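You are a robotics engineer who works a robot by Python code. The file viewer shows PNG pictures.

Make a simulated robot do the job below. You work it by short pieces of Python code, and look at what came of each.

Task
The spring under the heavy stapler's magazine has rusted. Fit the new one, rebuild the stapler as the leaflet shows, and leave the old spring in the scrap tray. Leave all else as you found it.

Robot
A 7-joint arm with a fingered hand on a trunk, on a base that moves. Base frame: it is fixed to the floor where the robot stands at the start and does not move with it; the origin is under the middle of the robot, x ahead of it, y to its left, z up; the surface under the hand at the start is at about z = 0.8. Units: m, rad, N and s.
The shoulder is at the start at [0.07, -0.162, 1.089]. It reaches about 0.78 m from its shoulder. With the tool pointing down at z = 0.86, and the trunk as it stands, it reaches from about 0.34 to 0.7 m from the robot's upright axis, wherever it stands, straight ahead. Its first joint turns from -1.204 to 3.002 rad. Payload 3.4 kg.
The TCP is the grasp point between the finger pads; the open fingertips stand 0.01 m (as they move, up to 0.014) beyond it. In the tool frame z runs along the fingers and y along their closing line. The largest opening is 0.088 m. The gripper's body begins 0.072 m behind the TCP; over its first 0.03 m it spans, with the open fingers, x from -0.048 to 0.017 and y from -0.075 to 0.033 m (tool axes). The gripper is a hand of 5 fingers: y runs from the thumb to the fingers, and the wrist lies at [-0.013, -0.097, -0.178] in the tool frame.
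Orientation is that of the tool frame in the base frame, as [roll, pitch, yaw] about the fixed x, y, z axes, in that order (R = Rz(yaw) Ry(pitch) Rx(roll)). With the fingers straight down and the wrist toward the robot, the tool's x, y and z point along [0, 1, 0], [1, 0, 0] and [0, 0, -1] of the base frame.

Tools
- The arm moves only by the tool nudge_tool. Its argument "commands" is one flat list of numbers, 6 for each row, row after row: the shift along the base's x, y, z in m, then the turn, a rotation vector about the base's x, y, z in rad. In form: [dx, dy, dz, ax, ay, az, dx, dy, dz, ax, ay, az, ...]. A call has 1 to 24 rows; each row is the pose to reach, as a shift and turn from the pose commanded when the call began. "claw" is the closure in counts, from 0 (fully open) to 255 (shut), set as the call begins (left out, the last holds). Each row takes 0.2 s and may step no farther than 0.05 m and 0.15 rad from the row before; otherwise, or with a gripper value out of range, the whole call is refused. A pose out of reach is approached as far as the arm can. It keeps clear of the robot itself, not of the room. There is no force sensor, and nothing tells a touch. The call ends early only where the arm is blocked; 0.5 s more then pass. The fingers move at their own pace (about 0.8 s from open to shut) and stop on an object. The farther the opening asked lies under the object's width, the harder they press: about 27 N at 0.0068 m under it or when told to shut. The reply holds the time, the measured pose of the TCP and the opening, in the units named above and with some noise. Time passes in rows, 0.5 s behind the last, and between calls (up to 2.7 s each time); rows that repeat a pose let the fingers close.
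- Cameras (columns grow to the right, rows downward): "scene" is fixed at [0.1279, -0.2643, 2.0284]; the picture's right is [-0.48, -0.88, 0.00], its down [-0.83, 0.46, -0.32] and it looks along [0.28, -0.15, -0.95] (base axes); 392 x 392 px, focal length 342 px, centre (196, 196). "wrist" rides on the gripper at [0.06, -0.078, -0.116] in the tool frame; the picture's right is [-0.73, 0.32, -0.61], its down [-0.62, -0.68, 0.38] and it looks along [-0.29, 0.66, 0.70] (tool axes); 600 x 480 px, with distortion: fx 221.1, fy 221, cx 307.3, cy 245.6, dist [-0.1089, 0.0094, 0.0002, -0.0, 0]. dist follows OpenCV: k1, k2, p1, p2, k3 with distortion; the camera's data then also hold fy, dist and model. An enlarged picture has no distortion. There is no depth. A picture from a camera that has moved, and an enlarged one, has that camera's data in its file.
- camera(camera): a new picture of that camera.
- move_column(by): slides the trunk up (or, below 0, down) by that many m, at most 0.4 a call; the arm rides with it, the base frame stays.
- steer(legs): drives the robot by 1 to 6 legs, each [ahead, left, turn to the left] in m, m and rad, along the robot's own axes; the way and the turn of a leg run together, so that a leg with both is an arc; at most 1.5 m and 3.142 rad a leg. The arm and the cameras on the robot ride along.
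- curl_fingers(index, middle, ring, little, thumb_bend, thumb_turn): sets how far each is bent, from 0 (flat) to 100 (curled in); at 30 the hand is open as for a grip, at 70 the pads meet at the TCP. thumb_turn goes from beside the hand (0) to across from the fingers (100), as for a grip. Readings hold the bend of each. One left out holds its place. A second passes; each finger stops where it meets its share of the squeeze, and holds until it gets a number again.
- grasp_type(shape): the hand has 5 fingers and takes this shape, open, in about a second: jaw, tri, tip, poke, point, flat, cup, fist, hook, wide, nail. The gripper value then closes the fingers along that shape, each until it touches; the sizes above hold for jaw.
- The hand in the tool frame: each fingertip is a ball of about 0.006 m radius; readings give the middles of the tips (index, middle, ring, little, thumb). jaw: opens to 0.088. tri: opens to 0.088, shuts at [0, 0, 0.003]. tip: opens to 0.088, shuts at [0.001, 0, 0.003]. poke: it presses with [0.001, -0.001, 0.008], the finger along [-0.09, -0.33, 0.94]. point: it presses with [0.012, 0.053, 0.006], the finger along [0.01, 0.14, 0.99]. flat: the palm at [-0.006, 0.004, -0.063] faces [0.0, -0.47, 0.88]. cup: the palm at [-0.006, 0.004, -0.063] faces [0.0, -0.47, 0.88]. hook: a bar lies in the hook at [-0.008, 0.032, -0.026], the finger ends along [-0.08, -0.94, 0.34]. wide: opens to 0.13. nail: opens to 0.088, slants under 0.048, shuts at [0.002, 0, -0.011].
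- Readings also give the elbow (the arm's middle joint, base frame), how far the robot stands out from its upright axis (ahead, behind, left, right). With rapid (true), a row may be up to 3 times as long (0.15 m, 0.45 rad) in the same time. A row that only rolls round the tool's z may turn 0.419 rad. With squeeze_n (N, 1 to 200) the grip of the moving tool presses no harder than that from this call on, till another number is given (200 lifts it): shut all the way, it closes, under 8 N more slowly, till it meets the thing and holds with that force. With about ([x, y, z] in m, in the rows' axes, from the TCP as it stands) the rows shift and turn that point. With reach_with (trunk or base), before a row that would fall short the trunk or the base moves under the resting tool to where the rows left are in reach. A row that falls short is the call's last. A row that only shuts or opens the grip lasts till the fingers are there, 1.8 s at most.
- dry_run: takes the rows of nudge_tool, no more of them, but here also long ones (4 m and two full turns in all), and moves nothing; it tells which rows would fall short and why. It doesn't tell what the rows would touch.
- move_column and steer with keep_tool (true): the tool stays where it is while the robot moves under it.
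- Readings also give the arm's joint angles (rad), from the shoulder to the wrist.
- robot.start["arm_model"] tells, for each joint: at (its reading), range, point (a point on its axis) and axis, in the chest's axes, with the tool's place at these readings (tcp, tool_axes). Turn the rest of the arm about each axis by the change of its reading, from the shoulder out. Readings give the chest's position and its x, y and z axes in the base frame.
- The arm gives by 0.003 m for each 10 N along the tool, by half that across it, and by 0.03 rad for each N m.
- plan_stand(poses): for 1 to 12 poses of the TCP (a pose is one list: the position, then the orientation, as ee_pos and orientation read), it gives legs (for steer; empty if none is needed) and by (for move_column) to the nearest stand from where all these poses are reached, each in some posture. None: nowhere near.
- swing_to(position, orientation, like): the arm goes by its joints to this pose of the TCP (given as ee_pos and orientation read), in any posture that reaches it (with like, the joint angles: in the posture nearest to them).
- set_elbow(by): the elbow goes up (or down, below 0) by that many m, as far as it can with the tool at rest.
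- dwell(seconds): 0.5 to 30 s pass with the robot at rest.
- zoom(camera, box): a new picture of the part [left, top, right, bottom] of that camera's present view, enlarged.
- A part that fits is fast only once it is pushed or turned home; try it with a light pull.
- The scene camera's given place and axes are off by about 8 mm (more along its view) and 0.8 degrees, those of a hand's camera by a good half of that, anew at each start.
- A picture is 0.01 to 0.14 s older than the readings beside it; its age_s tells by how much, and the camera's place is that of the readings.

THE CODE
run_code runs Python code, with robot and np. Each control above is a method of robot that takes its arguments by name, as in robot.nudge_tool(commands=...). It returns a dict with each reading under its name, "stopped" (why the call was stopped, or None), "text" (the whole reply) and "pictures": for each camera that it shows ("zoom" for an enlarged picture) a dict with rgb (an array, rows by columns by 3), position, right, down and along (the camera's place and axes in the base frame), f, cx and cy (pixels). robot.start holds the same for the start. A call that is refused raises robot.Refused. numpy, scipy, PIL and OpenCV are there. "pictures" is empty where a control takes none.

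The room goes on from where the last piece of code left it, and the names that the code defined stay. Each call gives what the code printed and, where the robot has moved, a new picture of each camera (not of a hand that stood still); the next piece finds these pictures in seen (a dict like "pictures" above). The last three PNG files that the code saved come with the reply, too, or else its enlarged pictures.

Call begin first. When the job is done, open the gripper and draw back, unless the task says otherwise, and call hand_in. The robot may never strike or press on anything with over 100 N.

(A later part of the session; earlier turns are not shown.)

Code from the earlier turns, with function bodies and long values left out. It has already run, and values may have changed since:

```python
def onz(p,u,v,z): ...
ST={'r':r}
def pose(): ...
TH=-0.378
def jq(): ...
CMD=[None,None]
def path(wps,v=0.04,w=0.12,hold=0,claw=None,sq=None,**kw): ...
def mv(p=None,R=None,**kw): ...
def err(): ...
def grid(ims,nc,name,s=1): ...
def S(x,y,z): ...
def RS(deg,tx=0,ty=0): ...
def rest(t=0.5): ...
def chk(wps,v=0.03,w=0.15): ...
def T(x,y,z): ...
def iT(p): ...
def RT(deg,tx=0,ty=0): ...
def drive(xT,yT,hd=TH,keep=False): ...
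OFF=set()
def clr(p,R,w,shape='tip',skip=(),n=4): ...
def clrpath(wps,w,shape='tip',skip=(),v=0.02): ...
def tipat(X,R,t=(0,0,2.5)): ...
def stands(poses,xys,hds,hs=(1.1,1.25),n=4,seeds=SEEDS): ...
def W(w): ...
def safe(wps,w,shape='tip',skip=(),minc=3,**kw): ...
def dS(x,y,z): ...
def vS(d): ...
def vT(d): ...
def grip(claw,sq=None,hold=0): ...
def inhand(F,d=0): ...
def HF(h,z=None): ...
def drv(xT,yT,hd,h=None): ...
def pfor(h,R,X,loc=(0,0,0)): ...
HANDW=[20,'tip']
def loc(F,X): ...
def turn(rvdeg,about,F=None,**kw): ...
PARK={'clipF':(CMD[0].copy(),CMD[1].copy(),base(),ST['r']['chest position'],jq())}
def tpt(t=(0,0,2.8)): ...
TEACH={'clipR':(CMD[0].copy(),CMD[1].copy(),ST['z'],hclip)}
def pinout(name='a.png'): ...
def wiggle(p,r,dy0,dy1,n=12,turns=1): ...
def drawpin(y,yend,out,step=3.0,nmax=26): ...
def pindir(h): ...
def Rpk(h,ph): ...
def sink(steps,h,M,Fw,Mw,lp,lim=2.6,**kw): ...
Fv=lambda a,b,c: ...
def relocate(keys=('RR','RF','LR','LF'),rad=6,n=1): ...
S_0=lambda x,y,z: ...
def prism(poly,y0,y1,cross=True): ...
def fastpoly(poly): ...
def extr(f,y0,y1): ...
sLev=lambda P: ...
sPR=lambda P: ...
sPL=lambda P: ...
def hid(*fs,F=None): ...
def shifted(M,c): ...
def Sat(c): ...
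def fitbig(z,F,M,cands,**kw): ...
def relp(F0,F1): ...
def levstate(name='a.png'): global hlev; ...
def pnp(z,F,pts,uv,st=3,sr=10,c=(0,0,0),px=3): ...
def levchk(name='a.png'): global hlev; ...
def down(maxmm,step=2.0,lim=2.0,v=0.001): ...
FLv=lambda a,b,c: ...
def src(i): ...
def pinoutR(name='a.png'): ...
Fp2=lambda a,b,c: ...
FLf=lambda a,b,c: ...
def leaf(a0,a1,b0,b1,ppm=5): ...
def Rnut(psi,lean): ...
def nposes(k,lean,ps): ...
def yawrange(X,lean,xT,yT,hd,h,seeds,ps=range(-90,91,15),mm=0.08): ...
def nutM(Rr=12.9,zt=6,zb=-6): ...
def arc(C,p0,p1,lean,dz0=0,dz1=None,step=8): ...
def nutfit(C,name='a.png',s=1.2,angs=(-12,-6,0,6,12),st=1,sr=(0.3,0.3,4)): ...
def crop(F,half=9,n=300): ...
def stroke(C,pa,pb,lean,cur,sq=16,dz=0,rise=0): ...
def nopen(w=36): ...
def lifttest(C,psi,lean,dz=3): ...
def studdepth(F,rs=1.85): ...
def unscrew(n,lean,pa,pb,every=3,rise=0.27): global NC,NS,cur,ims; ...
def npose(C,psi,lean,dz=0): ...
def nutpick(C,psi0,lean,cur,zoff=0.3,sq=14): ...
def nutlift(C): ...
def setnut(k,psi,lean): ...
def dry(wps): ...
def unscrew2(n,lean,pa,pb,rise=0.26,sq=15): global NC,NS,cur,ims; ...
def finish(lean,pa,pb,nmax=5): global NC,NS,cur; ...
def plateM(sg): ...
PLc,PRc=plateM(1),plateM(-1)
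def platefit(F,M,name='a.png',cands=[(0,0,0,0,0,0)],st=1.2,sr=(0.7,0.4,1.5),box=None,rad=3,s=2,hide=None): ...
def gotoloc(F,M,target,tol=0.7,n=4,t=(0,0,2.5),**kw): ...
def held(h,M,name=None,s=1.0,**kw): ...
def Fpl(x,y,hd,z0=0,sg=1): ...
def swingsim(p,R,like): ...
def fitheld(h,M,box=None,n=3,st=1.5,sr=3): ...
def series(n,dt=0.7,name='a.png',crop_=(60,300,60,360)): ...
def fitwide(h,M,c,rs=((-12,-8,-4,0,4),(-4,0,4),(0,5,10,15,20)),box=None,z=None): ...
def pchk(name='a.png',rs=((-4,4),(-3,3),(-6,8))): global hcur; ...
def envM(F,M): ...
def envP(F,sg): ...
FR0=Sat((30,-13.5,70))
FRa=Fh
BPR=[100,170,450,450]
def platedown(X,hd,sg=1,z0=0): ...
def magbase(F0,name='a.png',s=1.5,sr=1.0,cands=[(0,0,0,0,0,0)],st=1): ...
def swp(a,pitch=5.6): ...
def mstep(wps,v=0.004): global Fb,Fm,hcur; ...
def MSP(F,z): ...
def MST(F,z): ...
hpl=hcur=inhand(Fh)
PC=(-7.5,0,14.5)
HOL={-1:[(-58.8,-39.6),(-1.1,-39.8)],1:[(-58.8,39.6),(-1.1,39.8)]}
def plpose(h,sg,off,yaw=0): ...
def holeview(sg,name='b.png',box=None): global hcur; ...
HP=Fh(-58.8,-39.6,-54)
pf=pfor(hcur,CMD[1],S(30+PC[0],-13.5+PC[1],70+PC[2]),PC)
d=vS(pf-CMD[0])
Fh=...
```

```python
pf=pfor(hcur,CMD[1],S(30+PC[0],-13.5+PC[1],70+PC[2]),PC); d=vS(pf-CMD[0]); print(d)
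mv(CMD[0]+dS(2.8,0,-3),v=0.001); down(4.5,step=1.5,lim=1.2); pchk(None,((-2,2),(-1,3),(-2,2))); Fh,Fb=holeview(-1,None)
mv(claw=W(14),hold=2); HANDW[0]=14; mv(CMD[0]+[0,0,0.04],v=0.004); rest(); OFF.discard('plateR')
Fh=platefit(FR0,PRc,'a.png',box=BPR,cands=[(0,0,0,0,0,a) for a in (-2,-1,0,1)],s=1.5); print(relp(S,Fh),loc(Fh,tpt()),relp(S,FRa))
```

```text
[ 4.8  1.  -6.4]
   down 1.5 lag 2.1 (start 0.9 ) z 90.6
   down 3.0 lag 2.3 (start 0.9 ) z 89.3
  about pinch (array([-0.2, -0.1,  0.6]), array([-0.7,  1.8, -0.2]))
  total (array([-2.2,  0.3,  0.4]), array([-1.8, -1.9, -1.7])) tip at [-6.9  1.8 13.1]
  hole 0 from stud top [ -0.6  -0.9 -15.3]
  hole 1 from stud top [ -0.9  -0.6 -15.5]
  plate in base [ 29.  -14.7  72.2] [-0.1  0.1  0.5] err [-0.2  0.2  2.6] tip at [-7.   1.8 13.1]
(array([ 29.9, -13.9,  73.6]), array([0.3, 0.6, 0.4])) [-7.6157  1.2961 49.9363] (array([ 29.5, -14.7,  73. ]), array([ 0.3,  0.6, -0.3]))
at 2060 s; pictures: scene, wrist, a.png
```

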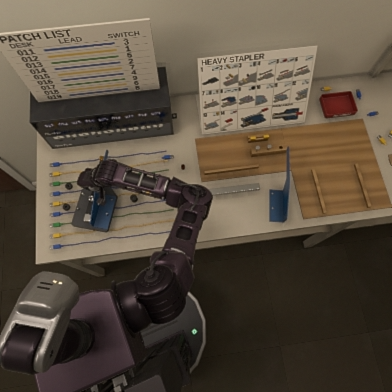

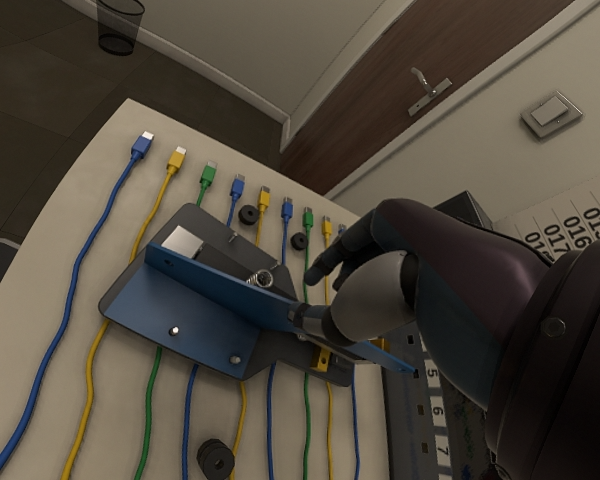

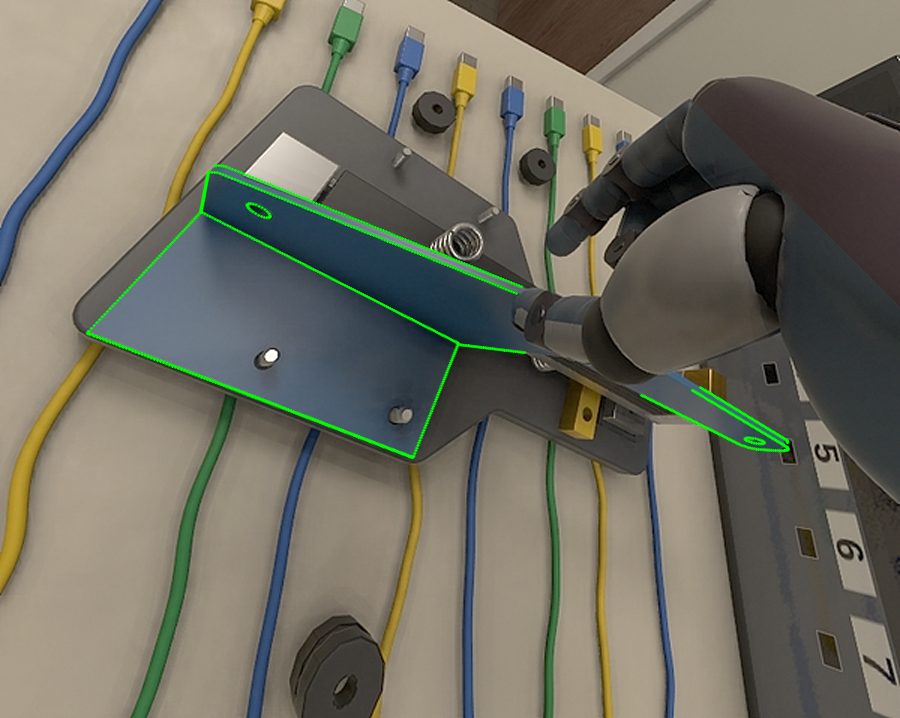

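```python
FLp=PARK['plateL']; Ra=RT(-11.4-96); Rb=RS(-96)
pa=[(tipat(FLp(-7.5,0,14.5),Ra),Ra),(tipat(FLp(-7.5,0,160),Ra),Ra)]
pb=[(tipat(S(22,13.5,86),Rb),Rb),(tipat(S(16,80,160),Rb),Rb),(tipat(S(16,80,215),Rb),Rb)]
stands(pa,[(0.175,y) for y in (-0.15,-0.1,-0.05,0)],[15,27,35],hs=(1.25,1.3),n=5); print()
stands(pb,[(x,y) for x in (0.175,0.24,0.3) for y in (0.6,0.68)],[15,27,35],hs=(1.3,),n=8); print(TEACH['plateL'][4:], jq())
```

```text
(0.46, 0.175, -0.05, 35, 1.25, [0.47, 1.72, -1.84, 1.23, 1.53, -0.66, 2.27])
    (0.46, 0.175, -0.1, 35, 1.3, [0.62, 1.62, -1.97, 1.31, -1.81, 0.72, -0.59])
    (0.42, 0.175, -0.05, 35, 1.3, [0.59, 1.55, -2.09, 1.06, -1.49, 0.56, -0.89])
    (0.41, 0.175, -0.1, 35, 1.25, [0.54, 1.77, -1.78, 1.46, 1.3, -0.81, 2.51])
    (0.38, 0.175, -0.05, 27, 1.3, [0.48, 1.52, -1.66, 1.1, 1.35, -0.8, 2.3])

    (0.44, 0.3, 0.68, 35, 1.3, [0.33, 1.59, -2.0, 1.08, 1.88, -0.47, 2.18])
    (0.4, 0.3, 0.6, 35, 1.3, [0.63, 1.72, -2.02, 1.48, -1.86, 0.72, -0.44])
    (0.36, 0.3, 0.68, 27, 1.3, [0.44, 1.6, -1.75, 1.15, 1.49, -0.71, 2.31])
    (0.28, 0.24, 0.6, 35, 1.3, [0.46, 1.63, -1.73, 1.26, 1.47, -0.82, 2.48])
    (0.26, 0.24, 0.68, 35, 1.3, [0.57, 1.47, -2.17, 0.78, -1.02, 0.64, -1.23])
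    (0.19, 0.3, 0.6, 27, 1.3, [0.5, 1.66, -1.67, 1.51, 1.19, -0.92, 2.67])
    (0.17, 0.24, 0.68, 27, 1.3, [0.51, 1.46, -1.65, 0.85, 1.57, -0.87, 2.08])
    (0.07, 0.175, 0.6, 35, 1.3, [0.53, 1.47, -1.63, 0.91, 1.57, -0.96, 2.22])
(array([0.5241, 0.5224, 0.102 ]), [0.5245, 0.5168, 1.2973], array([-0.202,  1.682, -1.189,  1.257,  1.433, -0.623,  2.363])) [ 0.822  0.646 -1.107  1.703  0.995 -0.958  0.002]
at 2060 s; pictures: none, as the robot has not moved
```

```python
safe([(CMD[0]+[0,0,0.1],None),(T(600,-250,230),RT(10))],14,v=0.03); drv(0.175,-0.05,30,1.3); print(jq(),iT(pose()[0]))
w=[(T(600,-400,230),RT(-40)),(tipat(FLp(-7.5,0,160),Ra),Ra),(tipat(FLp(-7.5,0,52),Ra),Ra)]; print(chk(w),clrpath(w,14),dry(w)[:200])
```

```text
base [ 0.1412 -0.1132  0.147 ] T [ 0.173  -0.0531]
[ 0.572  1.789 -1.012  2.314  0.771 -0.721  1.11 ] [ 664.7666 -180.2871  250.9   ]
(0.13, 1.044, array([ 0.36,  1.67, -1.57,  1.25,  1.38, -0.79,  2.33])) (17.1, 'index', 'pkL') every row is in reach
fingertips at the last pose, as now bent (base frame): [[0.318, -0.782, 0.907], [0.323, -0.765, 0.95], [0.314, -0.754, 0.956], [0.307, -0.748, 0.962], [0.335, -0.761, 0.908]]
at 2067 s; pictures: scene, wrist
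```

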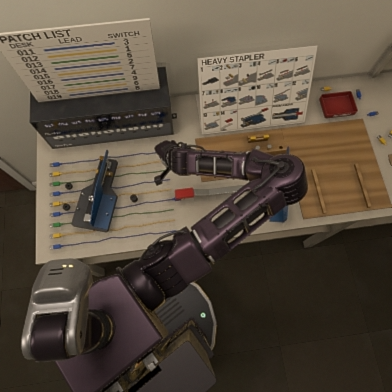

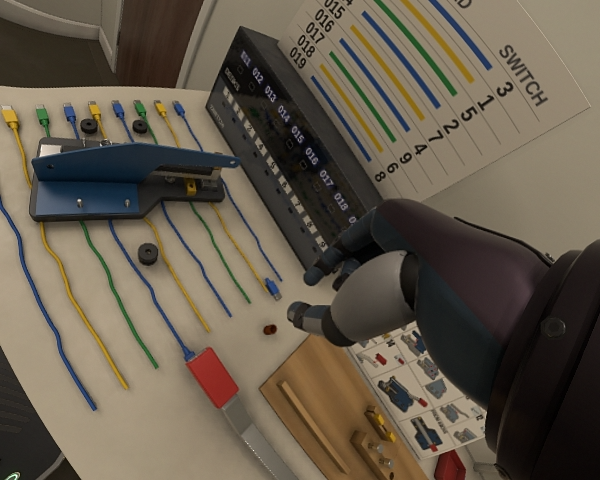

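```python
safe(w,14,v=0.025); rest(); print(jq()); BPL=[60,100,435,400]
Fh=platefit(FLp,PLc,'a.png',box=BPL,st=2,cands=[(0,0,0,0,0,a) for a in (-2,0,2)],s=1.5,rad=5); print(relp(T,Fh),loc(Fh,tpt()))
```

```text
[ 0.684  1.677 -1.836  1.271  1.321 -0.833  2.342]
(array([ 595.5, -598.2,   57.3]), array([ -0.7,   0.4, -11.8])) [-7.3289 -0.892  48.6017]
at 2074 s; pictures: scene, wrist, a.png
```

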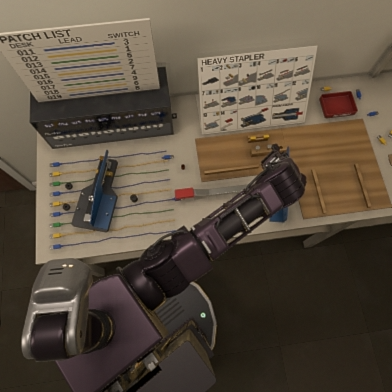

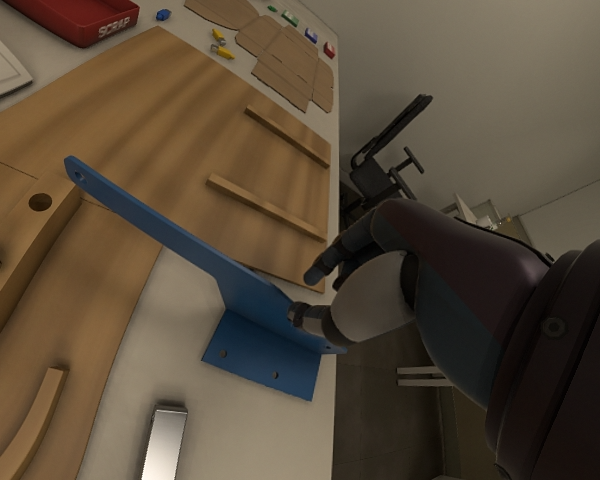

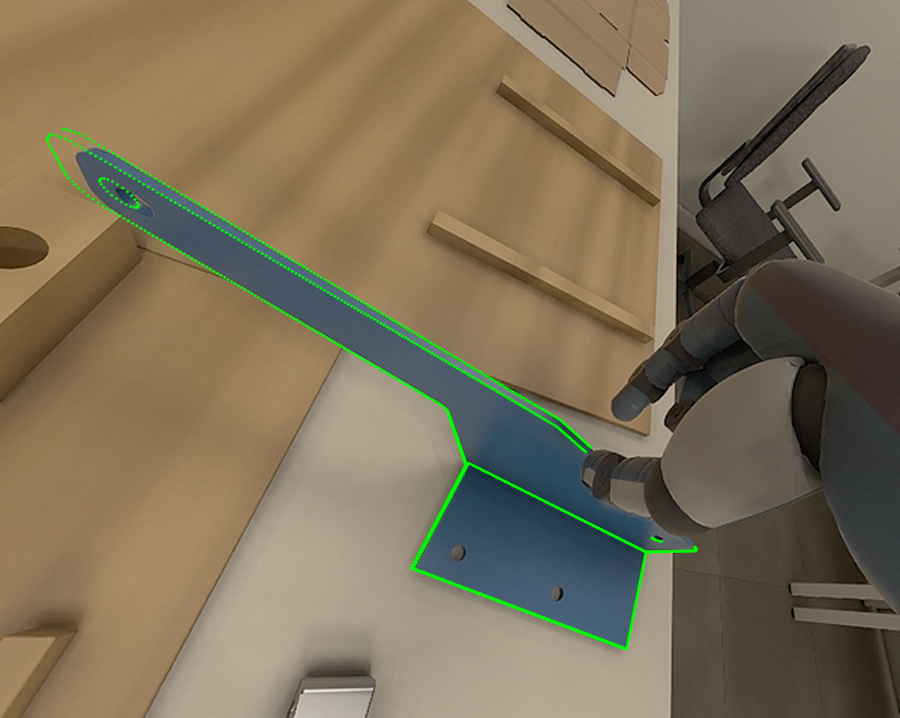

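```python
for wd in (2,8,10,12): print(wd,clr(tipat(S(22.5,13.5,85),Rb),Rb,wd,n=3))
FLp=Fh; Fh=gotoloc(FLp,PLc,(-7.5,0.3,36),n=2,box=BPL,name=None); Fh=gotoloc(FLp,PLc,(-7.5,0.3,14.5),n=3,box=BPL,name=None,tol=1,s=1.3)
grip(255,sq=16,hold=1); HANDW[0]=2; Fh=platefit(FLp,PLc,None,box=BPL); print(relp(FLp,Fh),loc(Fh,tpt())); hpl=hcur=inhand(Fh); PM=PLc; PC=(-7.5,0,14.5); OFF.add('pkL')
ims=[]
for dz in (4,6,10,25):
    mv(CMD[0]+[0,0,dz/1000],v=0.002 if dz<20 else 0.004); Fh=pchk(None,((-5,5),(-6,4),(-4,4))); print('   T',relp(T,Fh),vT(err()[0])); ims.append(ST['zb']['rgb'])
grid(ims[1::2],2,'a.png')
```

```text
2 [(-0.3, 'index', 'plateR'), (4.2, 'index', 'mag'), (11.7, 'middle', 'plateR')]
8 [(-2.4, 'index', 'plateR'), (3.5, 'index', 'mag'), (11.7, 'middle', 'plateR')]
10 [(-3.0, 'index', 'plateR'), (3.3, 'index', 'mag'), (11.7, 'middle', 'plateR')]
12 [(-3.6, 'index', 'plateR'), (3.2, 'index', 'mag'), (11.7, 'middle', 'plateR')]
  at [-7.2 -1.6 47.8] (array([ 173.4, -673.3,   58.4]), array([-1.1,  0. ,  6.3]))
  at [-6.7  0.4 37.2] (array([ 172.7, -673. ,   57.2]), array([-0.9,  0.3,  6.2]))
  at [-6.7  0.6 37.5] (array([ 172.7, -673.2,   56.9]), array([-0.8,  0.4,  6.2]))
  at [-7.4  0.4 15.7] (array([ 172.9, -673.9,   56.6]), array([-1. ,  0.4,  6. ]))
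  at [-7.7  0.3 14.7] (array([ 172.7, -672.8,   56.1]), array([-0.8,  0.3,  6. ]))
grip 0.0002 [70.0, 100.0, 100.0, 100.0, 70.0, 100.0] [[0.0008, 0.0033, 0.0027], [-0.007, -0.0025, -0.0485], [-0.0002, -0.0054, 0.0026]]
(array([-1.3,  2.8, -0.5]), array([-0.6, -0.8,  0.7])) [-7.4127 -2.0696 13.5702]
  about pinch (array([ 0. , -0.7, -0.6]), array([ 0.5, -1.2,  0.3]))
  total (array([ 0.3, -0.6, -0.4]), array([ 0.5, -1.2,  0.3])) tip at [-7.5 -1.3 14.2]
   T (array([ 595.9, -596.5,   60.9]), array([ -1.1,  -1.6, -10.7])) [-0.   0.7 -1.6]
  about pinch (array([ 0.2, -0.1, -0.1]), array([-0. , -1.7,  0.1]))
  total (array([ 0.9, -0.6, -0.3]), array([ 0.5, -2.9,  0.4])) tip at [-7.6 -1.3 14.3]
   T (array([ 595.3, -595.3,   66.6]), array([ -1.2,  -3.3, -10.6])) [-0.1 -0.4 -0.6]
  about pinch (array([ 0.4, -0.4, -0.2]), array([ 0. , -0.5, -0.3]))
  total (array([ 1.4, -1.1, -0.4]), array([ 0.5, -3.4,  0.1])) tip at [-8.  -0.9 14.5]
   T (array([ 596.3, -597.8,   76.9]), array([ -1.3,  -3.7, -11. ])) [0.1 0.7 0.5]
  about pinch (array([0.4, 0.2, 0.3]), array([-0. , -0.3,  0.1]))
  total (array([ 1.8, -0.9, -0.1]), array([ 0.5, -3.7,  0.1])) tip at [-8.4 -1.  14.2]
   T (array([ 595.6, -595.8,  102.4]), array([ -1.3,  -4.1, -10.9])) [1.3 1.2 1.6]
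at 2084 s; pictures: scene, wrist, a.png
```

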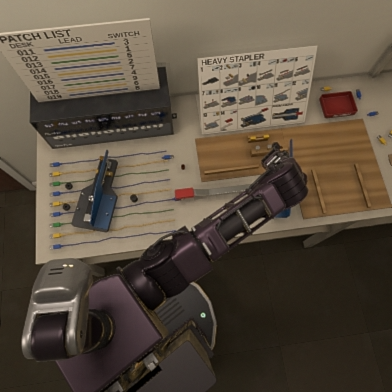

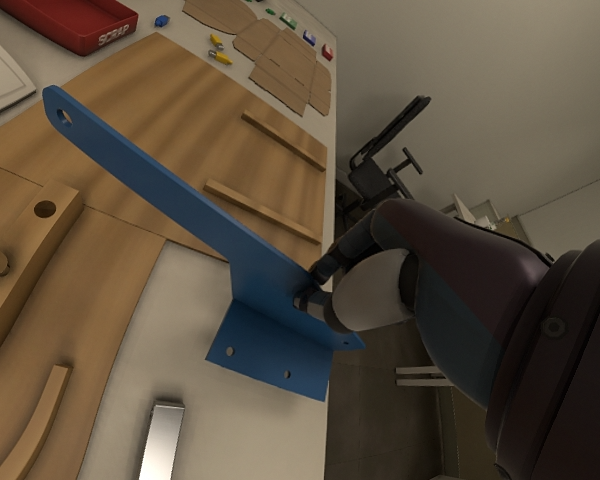

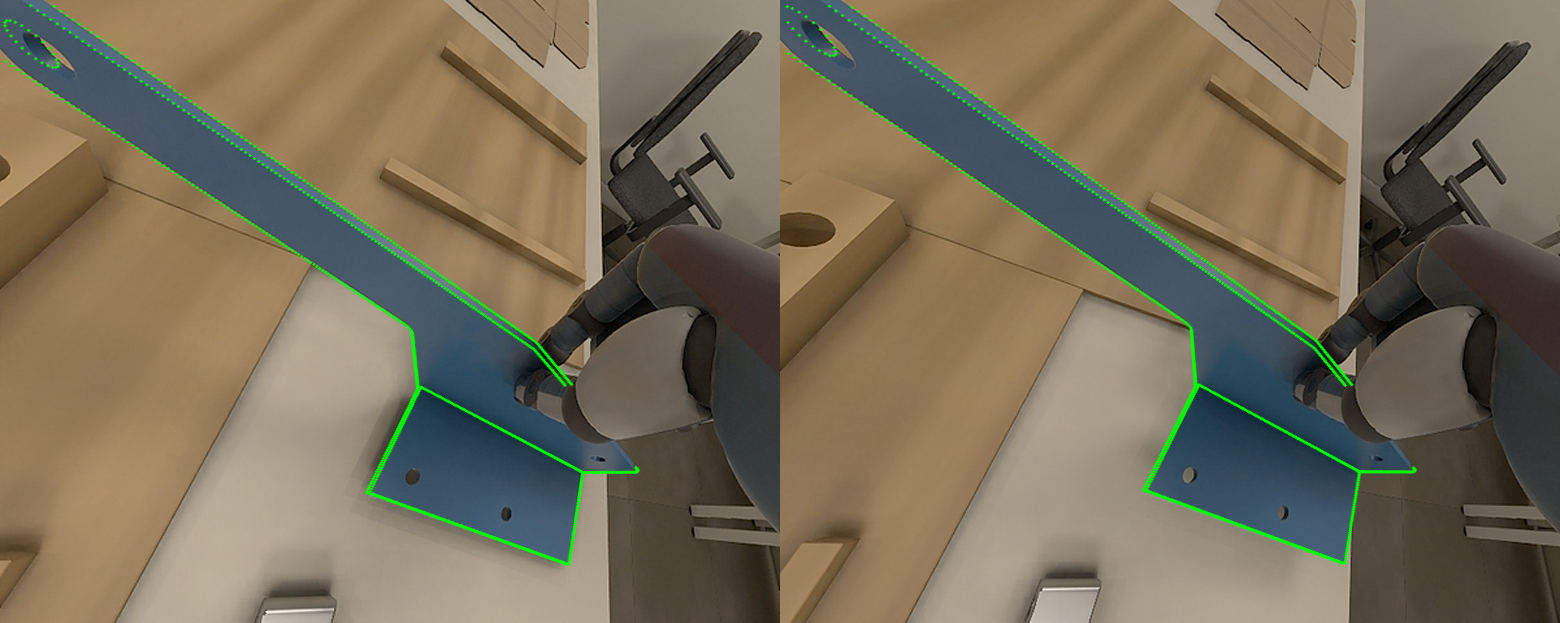

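```python
w=[(T(600,-596,222),None)]; print(chk(w)); path(w,v=0.01); pchk(None)
drive(0.175,0.32,TH+np.radians(30)); pchk(None); print(iT(pose()[0]))
drive(0.18,0.69,TH+np.radians(30)); Fh=pchk('a.png'); print(iT(pose()[0]),relp(S,Fh),jq())
```

```text
(0.406, 1.079, array([ 0.48,  1.94, -1.45,  1.46,  1.4 , -1.01,  2.19]))
  about pinch (array([-1. , -0.7,  1.3]), array([-0.4, -3.1, -6.5]))
  total (array([ 1.5, -2.6,  1.7]), array([ 0.2, -6.7, -6.4])) tip at [-7.4 -0.3 12.9]
base [0.28   0.2343 0.149 ] T [0.1738 0.3211]
  about pinch (array([ 0.3, -0.1, -3.3]), array([ 0.9,  2.2, -0. ]))
  total (array([ 1.6, -2.4, -1.9]), array([ 1.3, -4.6, -6.4])) tip at [-7.7 -0.2 16.2]
[ 604.5444 -217.7581  221.8   ]
base [0.4234 0.5737 0.147 ] T [0.1818 0.6895]
  about pinch (array([-0.6, -0.4, -0.5]), array([0.8, 0.8, 2.7]))
  total (array([ 0.9, -2.1, -2.5]), array([ 2. , -3.8, -3.6])) tip at [-7.2  0.2 16.6]
[609.6144 152.8782 222.4   ] (array([-35.7,  47.4, 203.5]), array([ 0.7, -4.3,  3.4])) [ 0.799  1.927 -1.595  1.454  1.286 -1.138  2.164]
at 2093 s; pictures: scene, wrist, a.png
```

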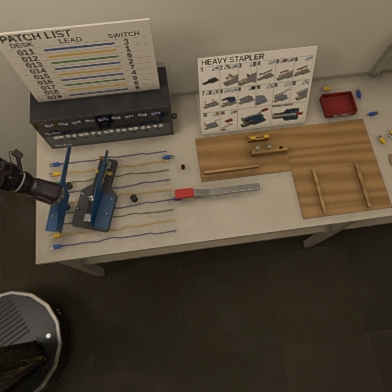

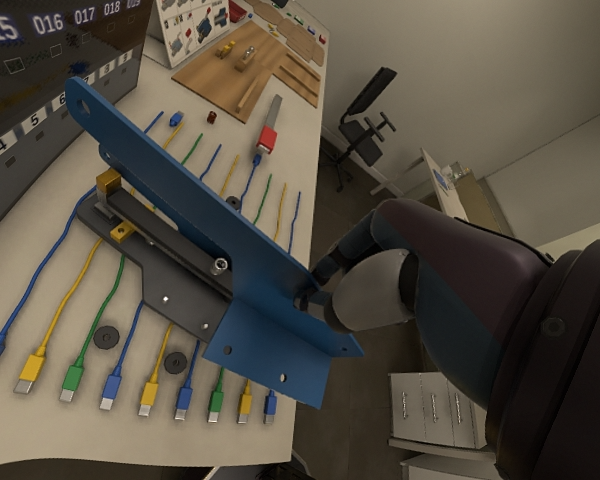

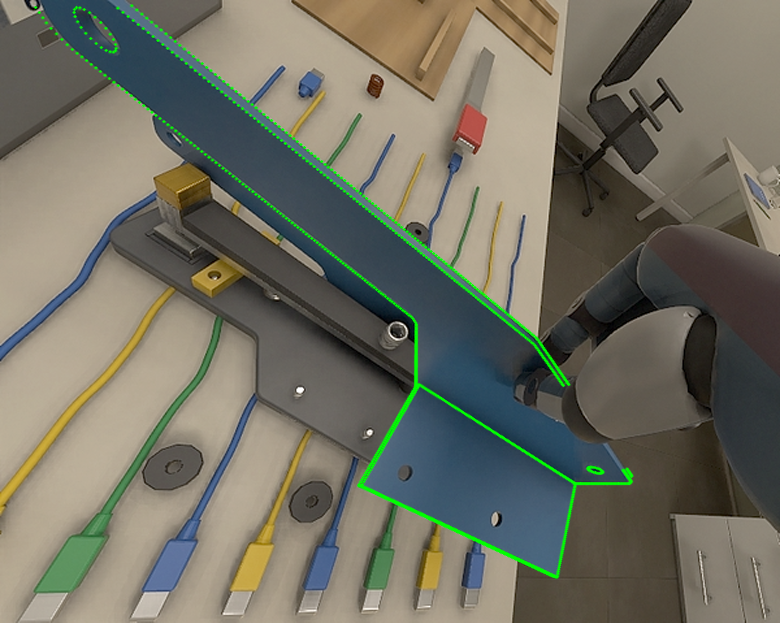

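```python
drive(0.27,0.69,TH+np.radians(31)); Fh=pchk(None); print(iT(pose()[0]))
w=[plpose(hcur,1,(0,45,90)),plpose(hcur,1,(0,35,30))]; print(chk(w+[plpose(hcur,1,(8,0,-22))]),clrpath(w,2),dry(w+[plpose(hcur,1,(8,0,-22))])[:60]); path(w,v=0.006,w=0.04); Fh=pchk('a.png'); print(relp(S,Fh),jq())
```

```text
base [0.5059 0.5453 0.162 ] T [0.2689 0.6935]
  about pinch (array([ 0.5, -0. ,  0.1]), array([ 0.1, -0.3,  2.1]))
  total (array([ 1.5, -1.9, -2.4]), array([ 2. , -4.2, -1.5])) tip at [-7.7  0.2 16.5]
[706.227  158.3184 221.5   ]
(0.351, 1.022, array([ 0.19,  1.53, -1.6 ,  0.92,  1.76, -0.67,  2.08])) (54.5, 'index', 'plateR') every row is in reach
fingertips at the last pose, as now be
  about pinch (array([0.4, 0.2, 0.1]), array([-0.2, -0.7, -1.8]))
  total (array([ 2. , -2. , -2.1]), array([ 1.9, -4.9, -3.3])) tip at [-8.  -0.1 16.4]
(array([ 25.5,  52.2, 121. ]), array([ 0.5, -5.6, -1.6])) [ 0.761  1.778 -1.878  1.318  1.372 -0.894  2.328]
at 2099 s; pictures: scene, wrist, a.png
```

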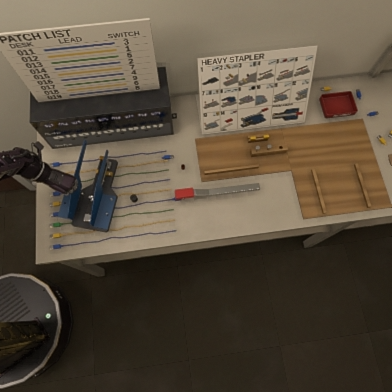

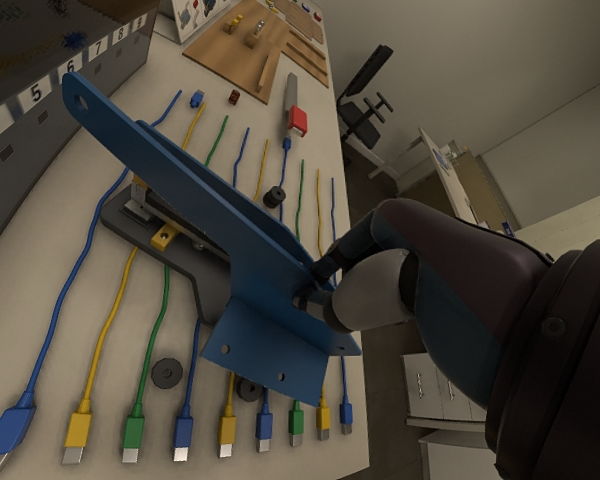

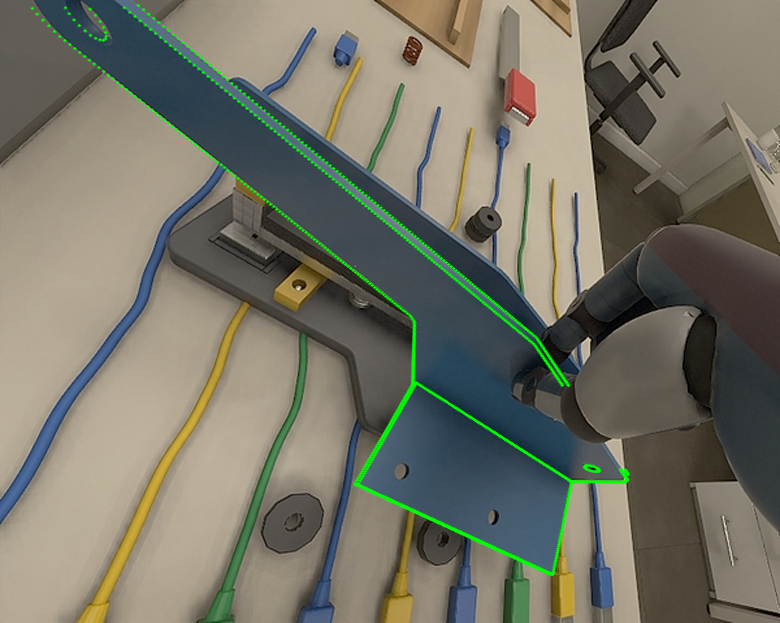

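```python
w=[plpose(hcur,1,(0,10,8))]; path(w,v=0.003); pchk(None,((-3,3),(-3,3),(-4,4))); Fh,Fb=holeview(1,'a.png'); print(relp(S,Fb))
w=[plpose(hcur,1,(0,1.5,4.5))]; print(clrpath(w,2)); path(w,v=0.002); pchk(None,((-3,3),(-3,3),(-4,4))); Fh,Fb=holeview(1,'b.png'); print(relp(S,Fb))
```

```text
about pinch (array([-0.1, -0.6, -0.9]), array([-0. , -0.4, -0.2]))
  total (array([ 2. , -2.6, -3. ]), array([ 1.9, -5.3, -3.5])) tip at [-7.9  0.6 17.3]
  hole 0 from stud top [ 0.6 13.6  4.2]
  hole 1 from stud top [ 0.  13.5 10.4]
  plate in base [24.1 27.1 97.5] [ 0.6 -6.2 -0.3] err [-0.   1.4 -1.2] tip at [-7.9  0.6 17.4]
(array([ 0.3, -1. , -0.3]), array([ 0.1,  0.3, -0. ]))
(19.1, 'index', 'plateR')
  about pinch (array([0. , 0.4, 0.5]), array([ 0.2, -0.3,  0. ]))
  total (array([ 2.1, -2.3, -2.5]), array([ 2.1, -5.6, -3.5])) tip at [-7.9  0.3 16.9]
  hole 0 from stud top [0.5 6.  3.5]
  hole 1 from stud top [-0.2  6.3  9.8]
  plate in base [24.2 19.4 96.5] [ 1.2 -6.2  0.2] err [0.7 2.  0.2] tip at [-7.9  0.3 17. ]
(array([-0.6,  0.3,  0.2]), array([-0.2,  0.1, -0.1]))
at 2103 s; pictures: scene, wrist, a.png, b.png
```

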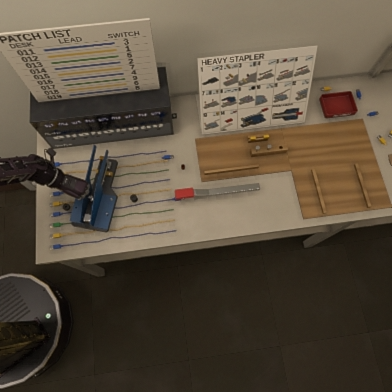

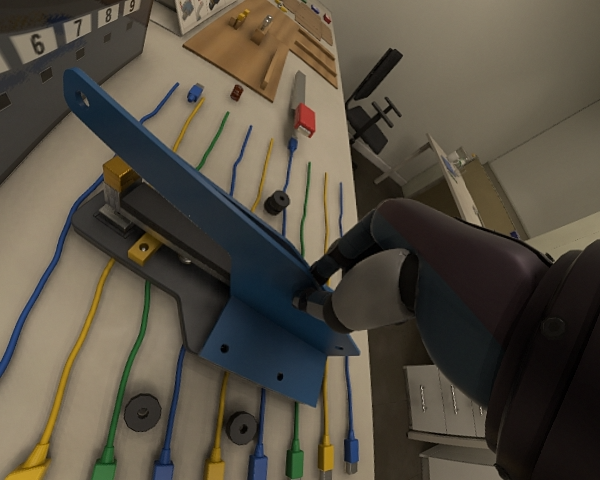

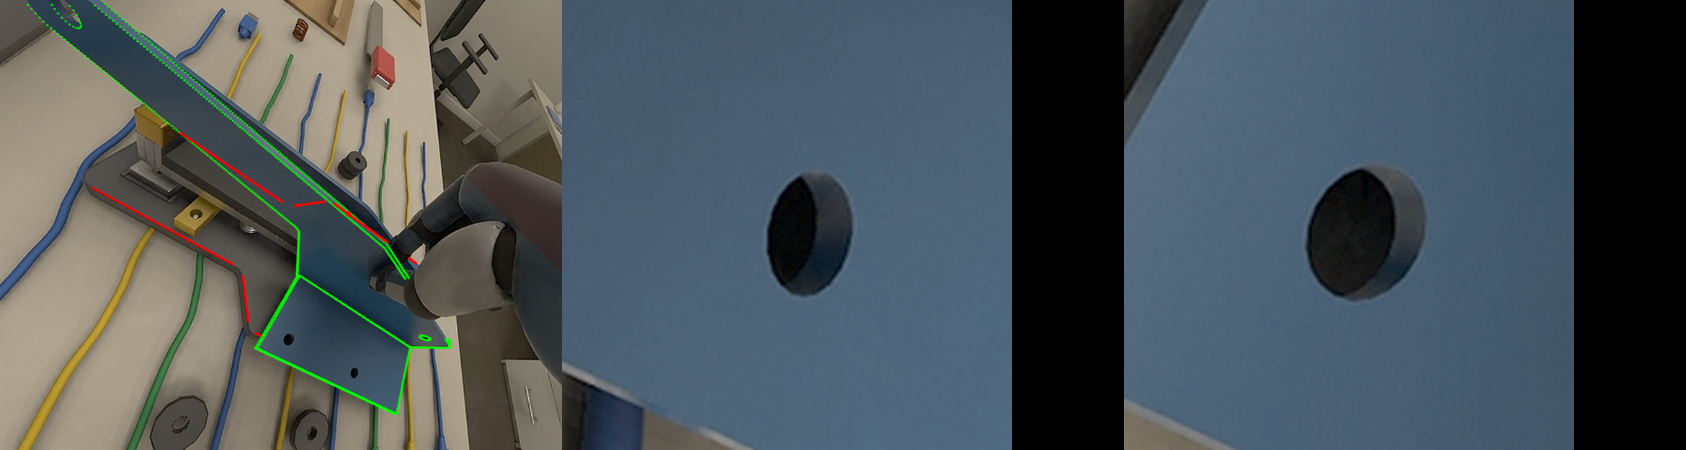

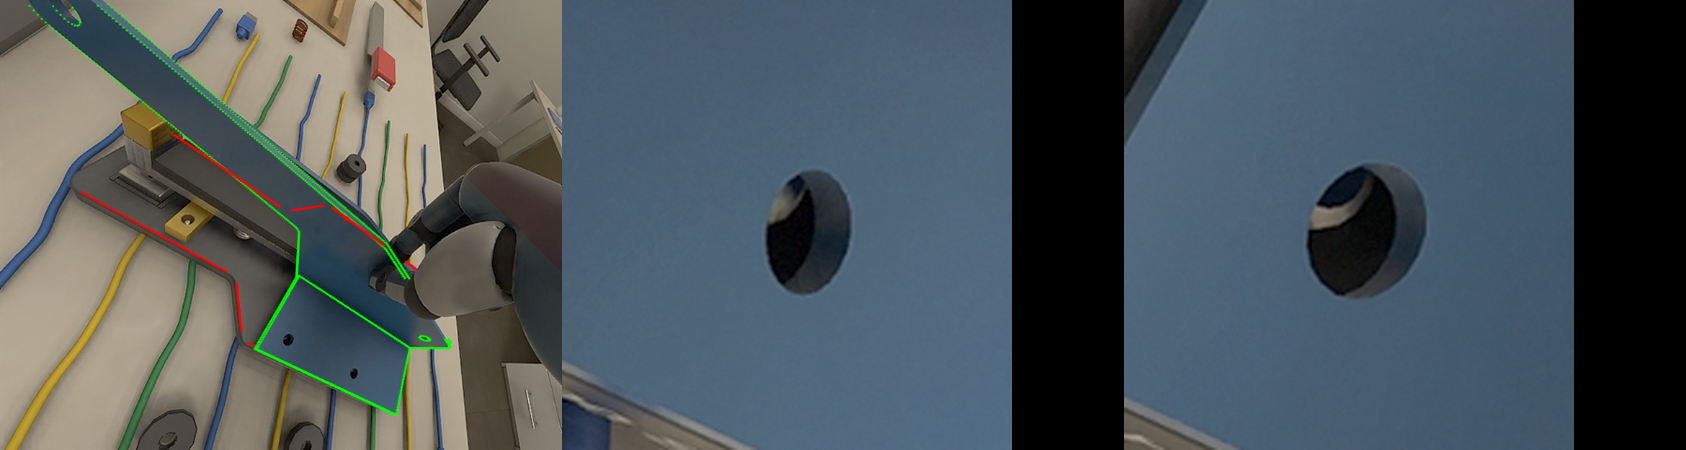

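```python
def holeoff(k,hole,stud,sg):
    "pixels in the crop: centre of the hole's top rim, centre of the stud's top; gives stud minus hole's underside in S"
    zz,x0,y0=ST['hz'][k]; F2=HF(hcur,zz); zt=F2(*HOL[sg][k],-50); dn=F2(*HOL[sg][k],-54)-zt
    H=onz(zz,x0+hole[0]/2.5,y0+hole[1]/2.5,zt[2])+dn; Q=onz(zz,x0+stud[0]/2.5,y0+stud[1]/2.5,S(0,0,33.8)[2]); return vS(Q-H)
print(holeoff(0,(247,232),(222,178),1),holeoff(1,(243,231),(212,177),1))
```

```text
[-1.6 -3.4 -3.6] [-0.9 -4.1 -9.8]
at 2103 s; pictures: none, as the robot has not moved
```

```python
mv(CMD[0]+dS(-1.2,-3.5,-1.5),v=0.001); rest(); pchk(None,((-3,3),(-3,3),(-3,3))); Fh,Fb=holeview(1,'b.png')
```

```text
about pinch (array([0.3, 1.4, 1.8]), array([-0.7, -0.4, -0. ]))
  total (array([ 2.4, -1.2, -0.6]), array([ 1.4, -6. , -3.6])) tip at [-8.2 -1.1 15.2]
  hole 0 from stud top [-1.6  4.2  3.9]
  hole 1 from stud top [-2.3  4.8 10.6]
  plate in base [21.8 18.5 97.8] [ 0.5 -6.7  0.4] err [ 0.4  1.7 -0.1] tip at [-8.2 -1.1 15.1]
at 2105 s; pictures: scene, wrist, b.png
```

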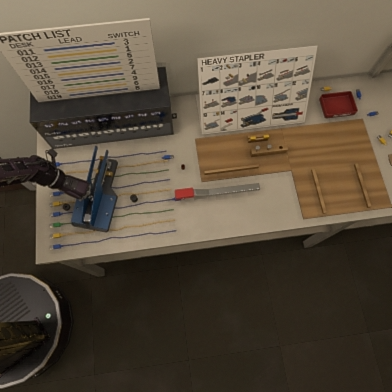

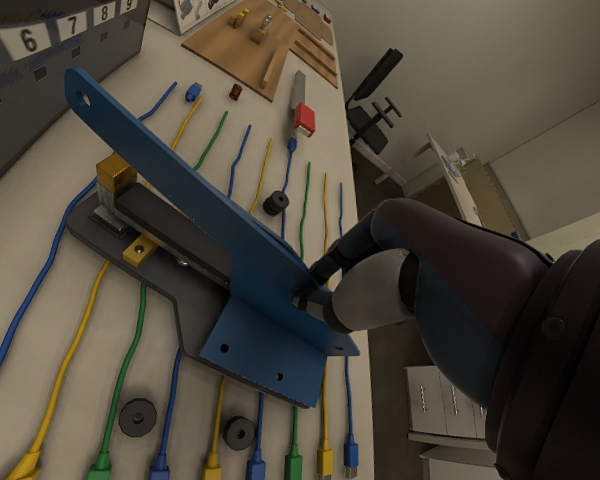

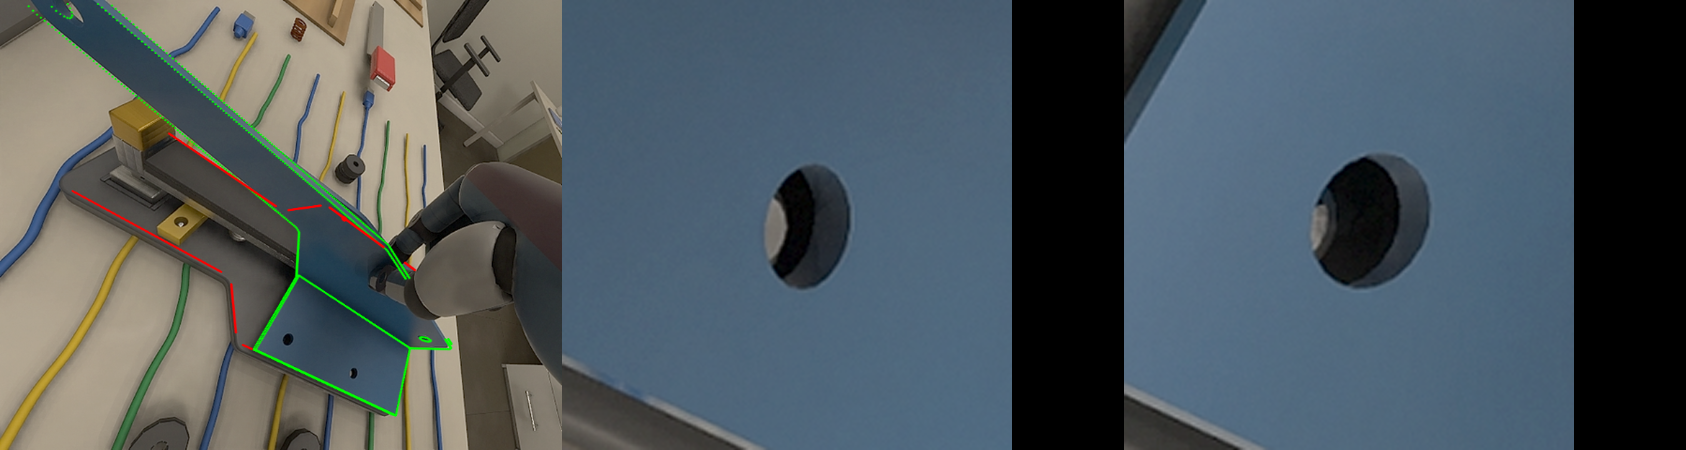

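```python
print(holeoff(0,(245,226),(203,229),1),holeoff(1,(247,220),(174,230),1))
mv(CMD[0]+dS(0,0,-2),v=0.001); rest(); Fh,Fb=holeview(1,'b.png')
```

```text
[-2.1 -0.  -4.1] [ -0.8  -0.2 -10.7]
  hole 0 from stud top [-0.3  3.9  1.7]
  hole 1 from stud top [-0.9  4.   7.9]
  plate in base [23.4 17.6 95.1] [ 0.6 -6.1 -0. ] err [ 1.3  0.9 -1.1] tip at [-8.3 -1.2 15.1]
at 2106 s; pictures: scene, wrist, b.png
```

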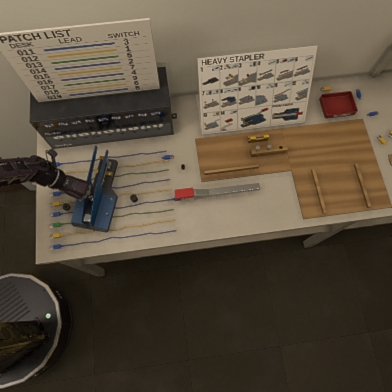

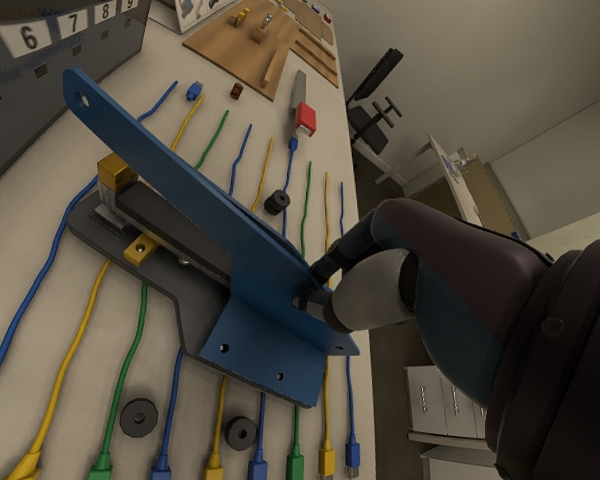

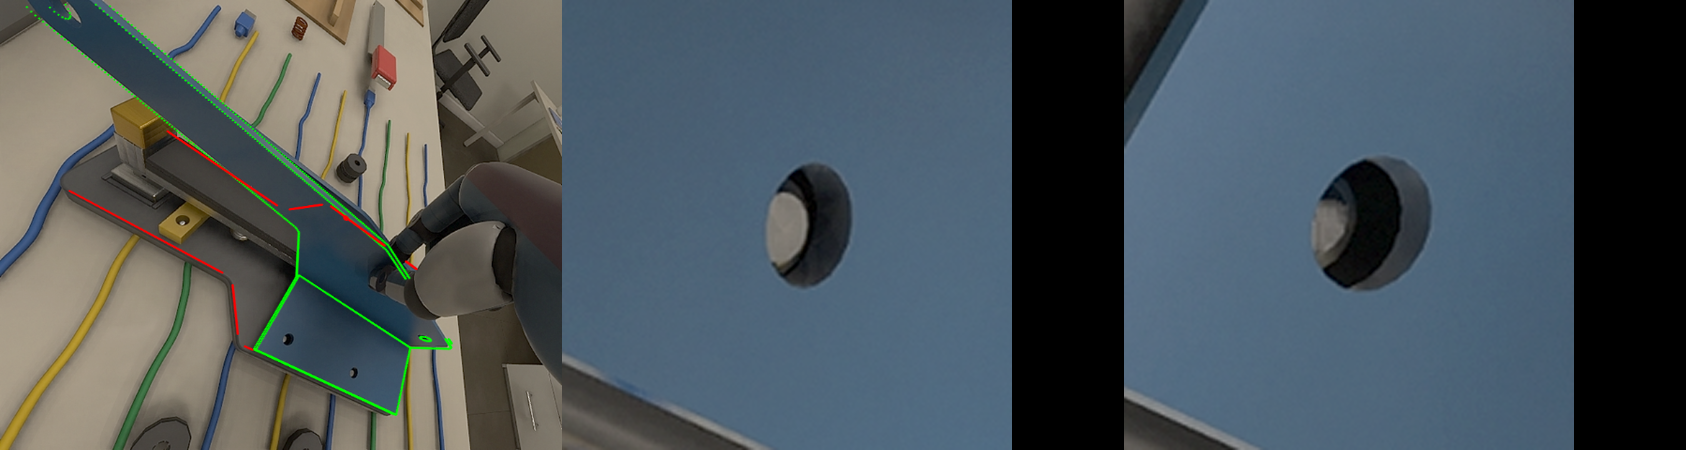

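```python
print(holeoff(0,(247,225),(223,229),1),holeoff(1,(247,222),(190,222),1))
mv(CMD[0]+dS(-0.2,0,-3),v=0.001); Fh,Fb=holeview(1,'a.png')
if vS(err()[0])[2]<2: mv(CMD[0]+dS(0,0,-2.5),v=0.001); Fh,Fb=holeview(1,'b.png')
```

```text
[-1.3  0.1 -0.4] [-0.4 -0.4 -6.9]
  hole 0 from stud top [-2.1  3.9 -0.2]
  hole 1 from stud top [-2.8  4.5  6.4]
  plate in base [21.4 18.3 93.8] [ 0.4 -6.6  0.4] err [-1.   0.4 -0.1] tip at [-8.2 -1.2 15. ]
  hole 0 from stud top [-0.4  3.5 -2.3]
  hole 1 from stud top [-1.1  3.7  4.5]
  plate in base [22.6 17.5 91.7] [ 0.5 -6.8  0. ] err [0.2 0.8 0. ] tip at [-8.3 -1.2 15.1]
at 2108 s; pictures: scene, wrist, a.png, b.png
```

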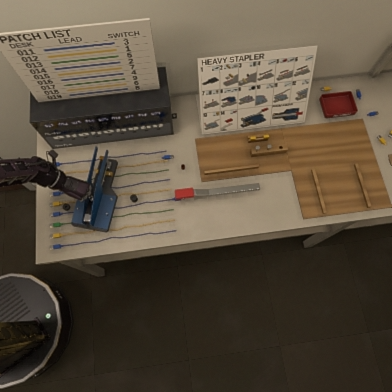

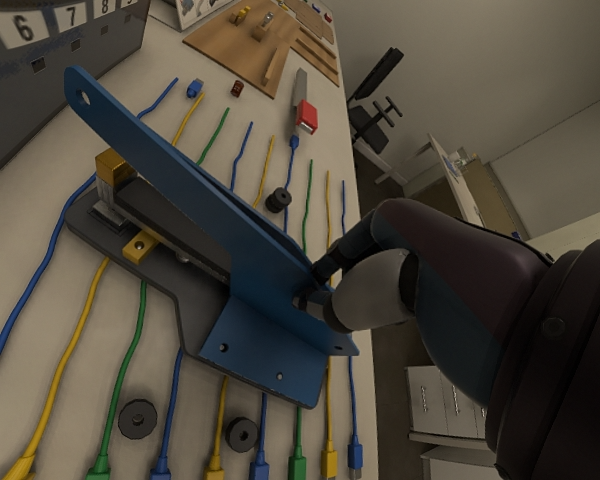

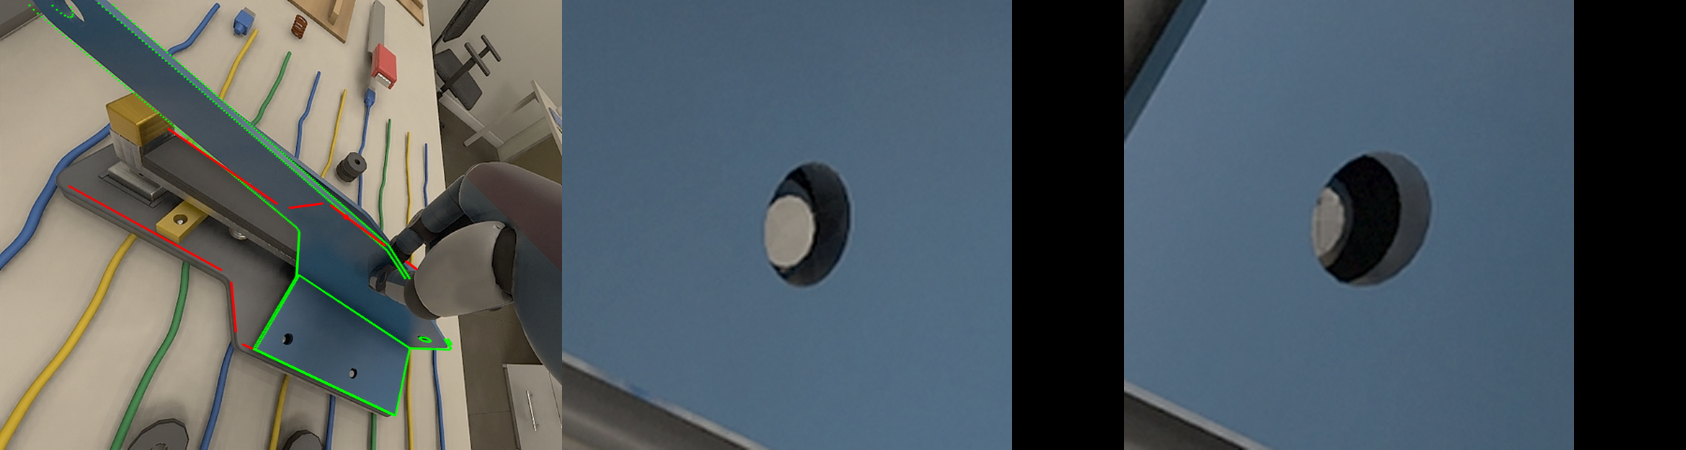

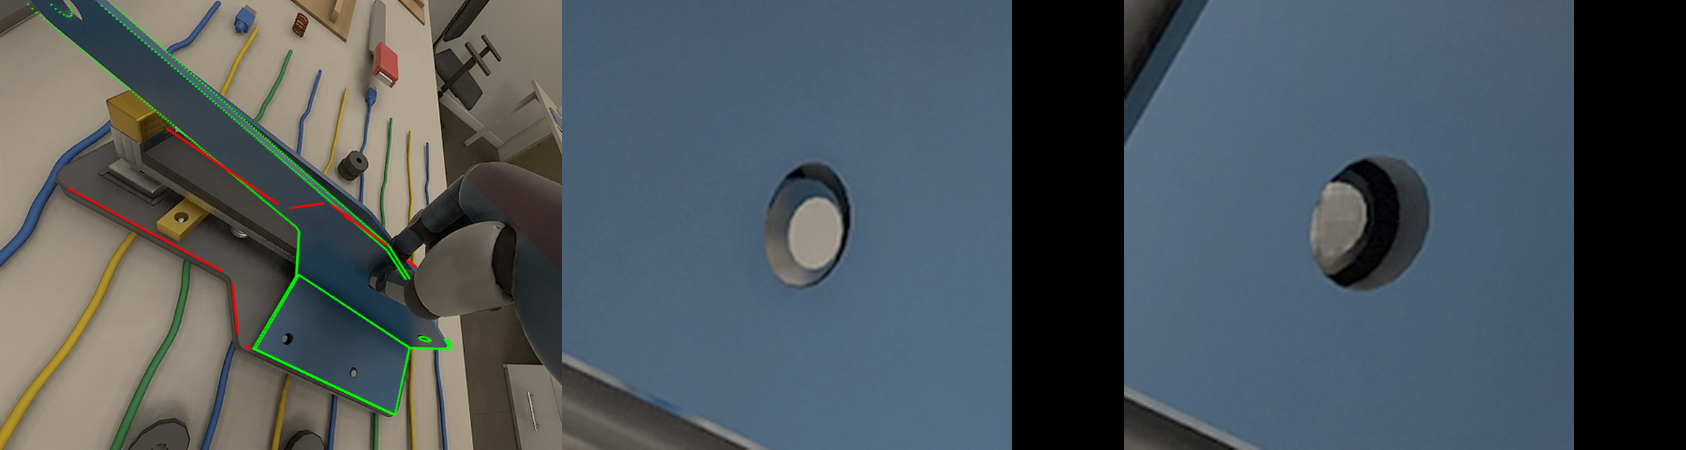

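```python
mv(CMD[0]+dS(0,0,-6),v=0.001); Fh,Fb=holeview(1,'a.png'); print(clr(CMD[0],CMD[1],2,n=3))
if vS(err()[0])[2]<2:
    mv(CMD[0]+dS(4,0,-7),v=0.001); pchk(None,((-2,2),(-1,6),(-2,2))); Fh,Fb=holeview(1,'b.png'); print(clr(CMD[0],CMD[1],2,n=3),clr(CMD[0]+dS(4,0,-6),CMD[1],2,n=3))
```

```text
hole 0 from stud top [ 1.8 -0.1 -7.9]
  hole 1 from stud top [ 1.1 -0.1 -1.7]
  plate in base [25.3 13.5 85.5] [ 0.6 -6.2 -0.1] err [-0.1  0.2 -0.2] tip at [-8.4 -0.9 15.2]
[(6.9, 'index', 'mag'), (7.1, 'index', 'plateR'), (13.5, 'thumb', 'mag')]
  about pinch (array([-0.1,  0.3,  0.2]), array([ 0.3,  4.2, -0.7]))
  total (array([ 1.2, -1.1, -1.2]), array([ 1.9, -1.1, -4.5])) tip at [-8.3 -1.2 15. ]
  hole 0 from stud top [ -1.7  -1.5 -10.9]
  hole 1 from stud top [-2.1 -1.8 -9.3]
  plate in base [26.2 12.5 78.6] [-0.1 -1.6 -0.5] err [ 1.5 -0.6 -0.1] tip at [-8.4 -1.4 14.6]
[(2.0, 'index', 'plateR'), (2.1, 'index', 'mag'), (11.0, 'thumb', 'mag')] [(-1.1, 'index', 'plateR'), (3.2, 'index', 'mag'), (11.9, 'thumb', 'mag')]
at 2112 s; pictures: scene, wrist, a.png, b.png
```

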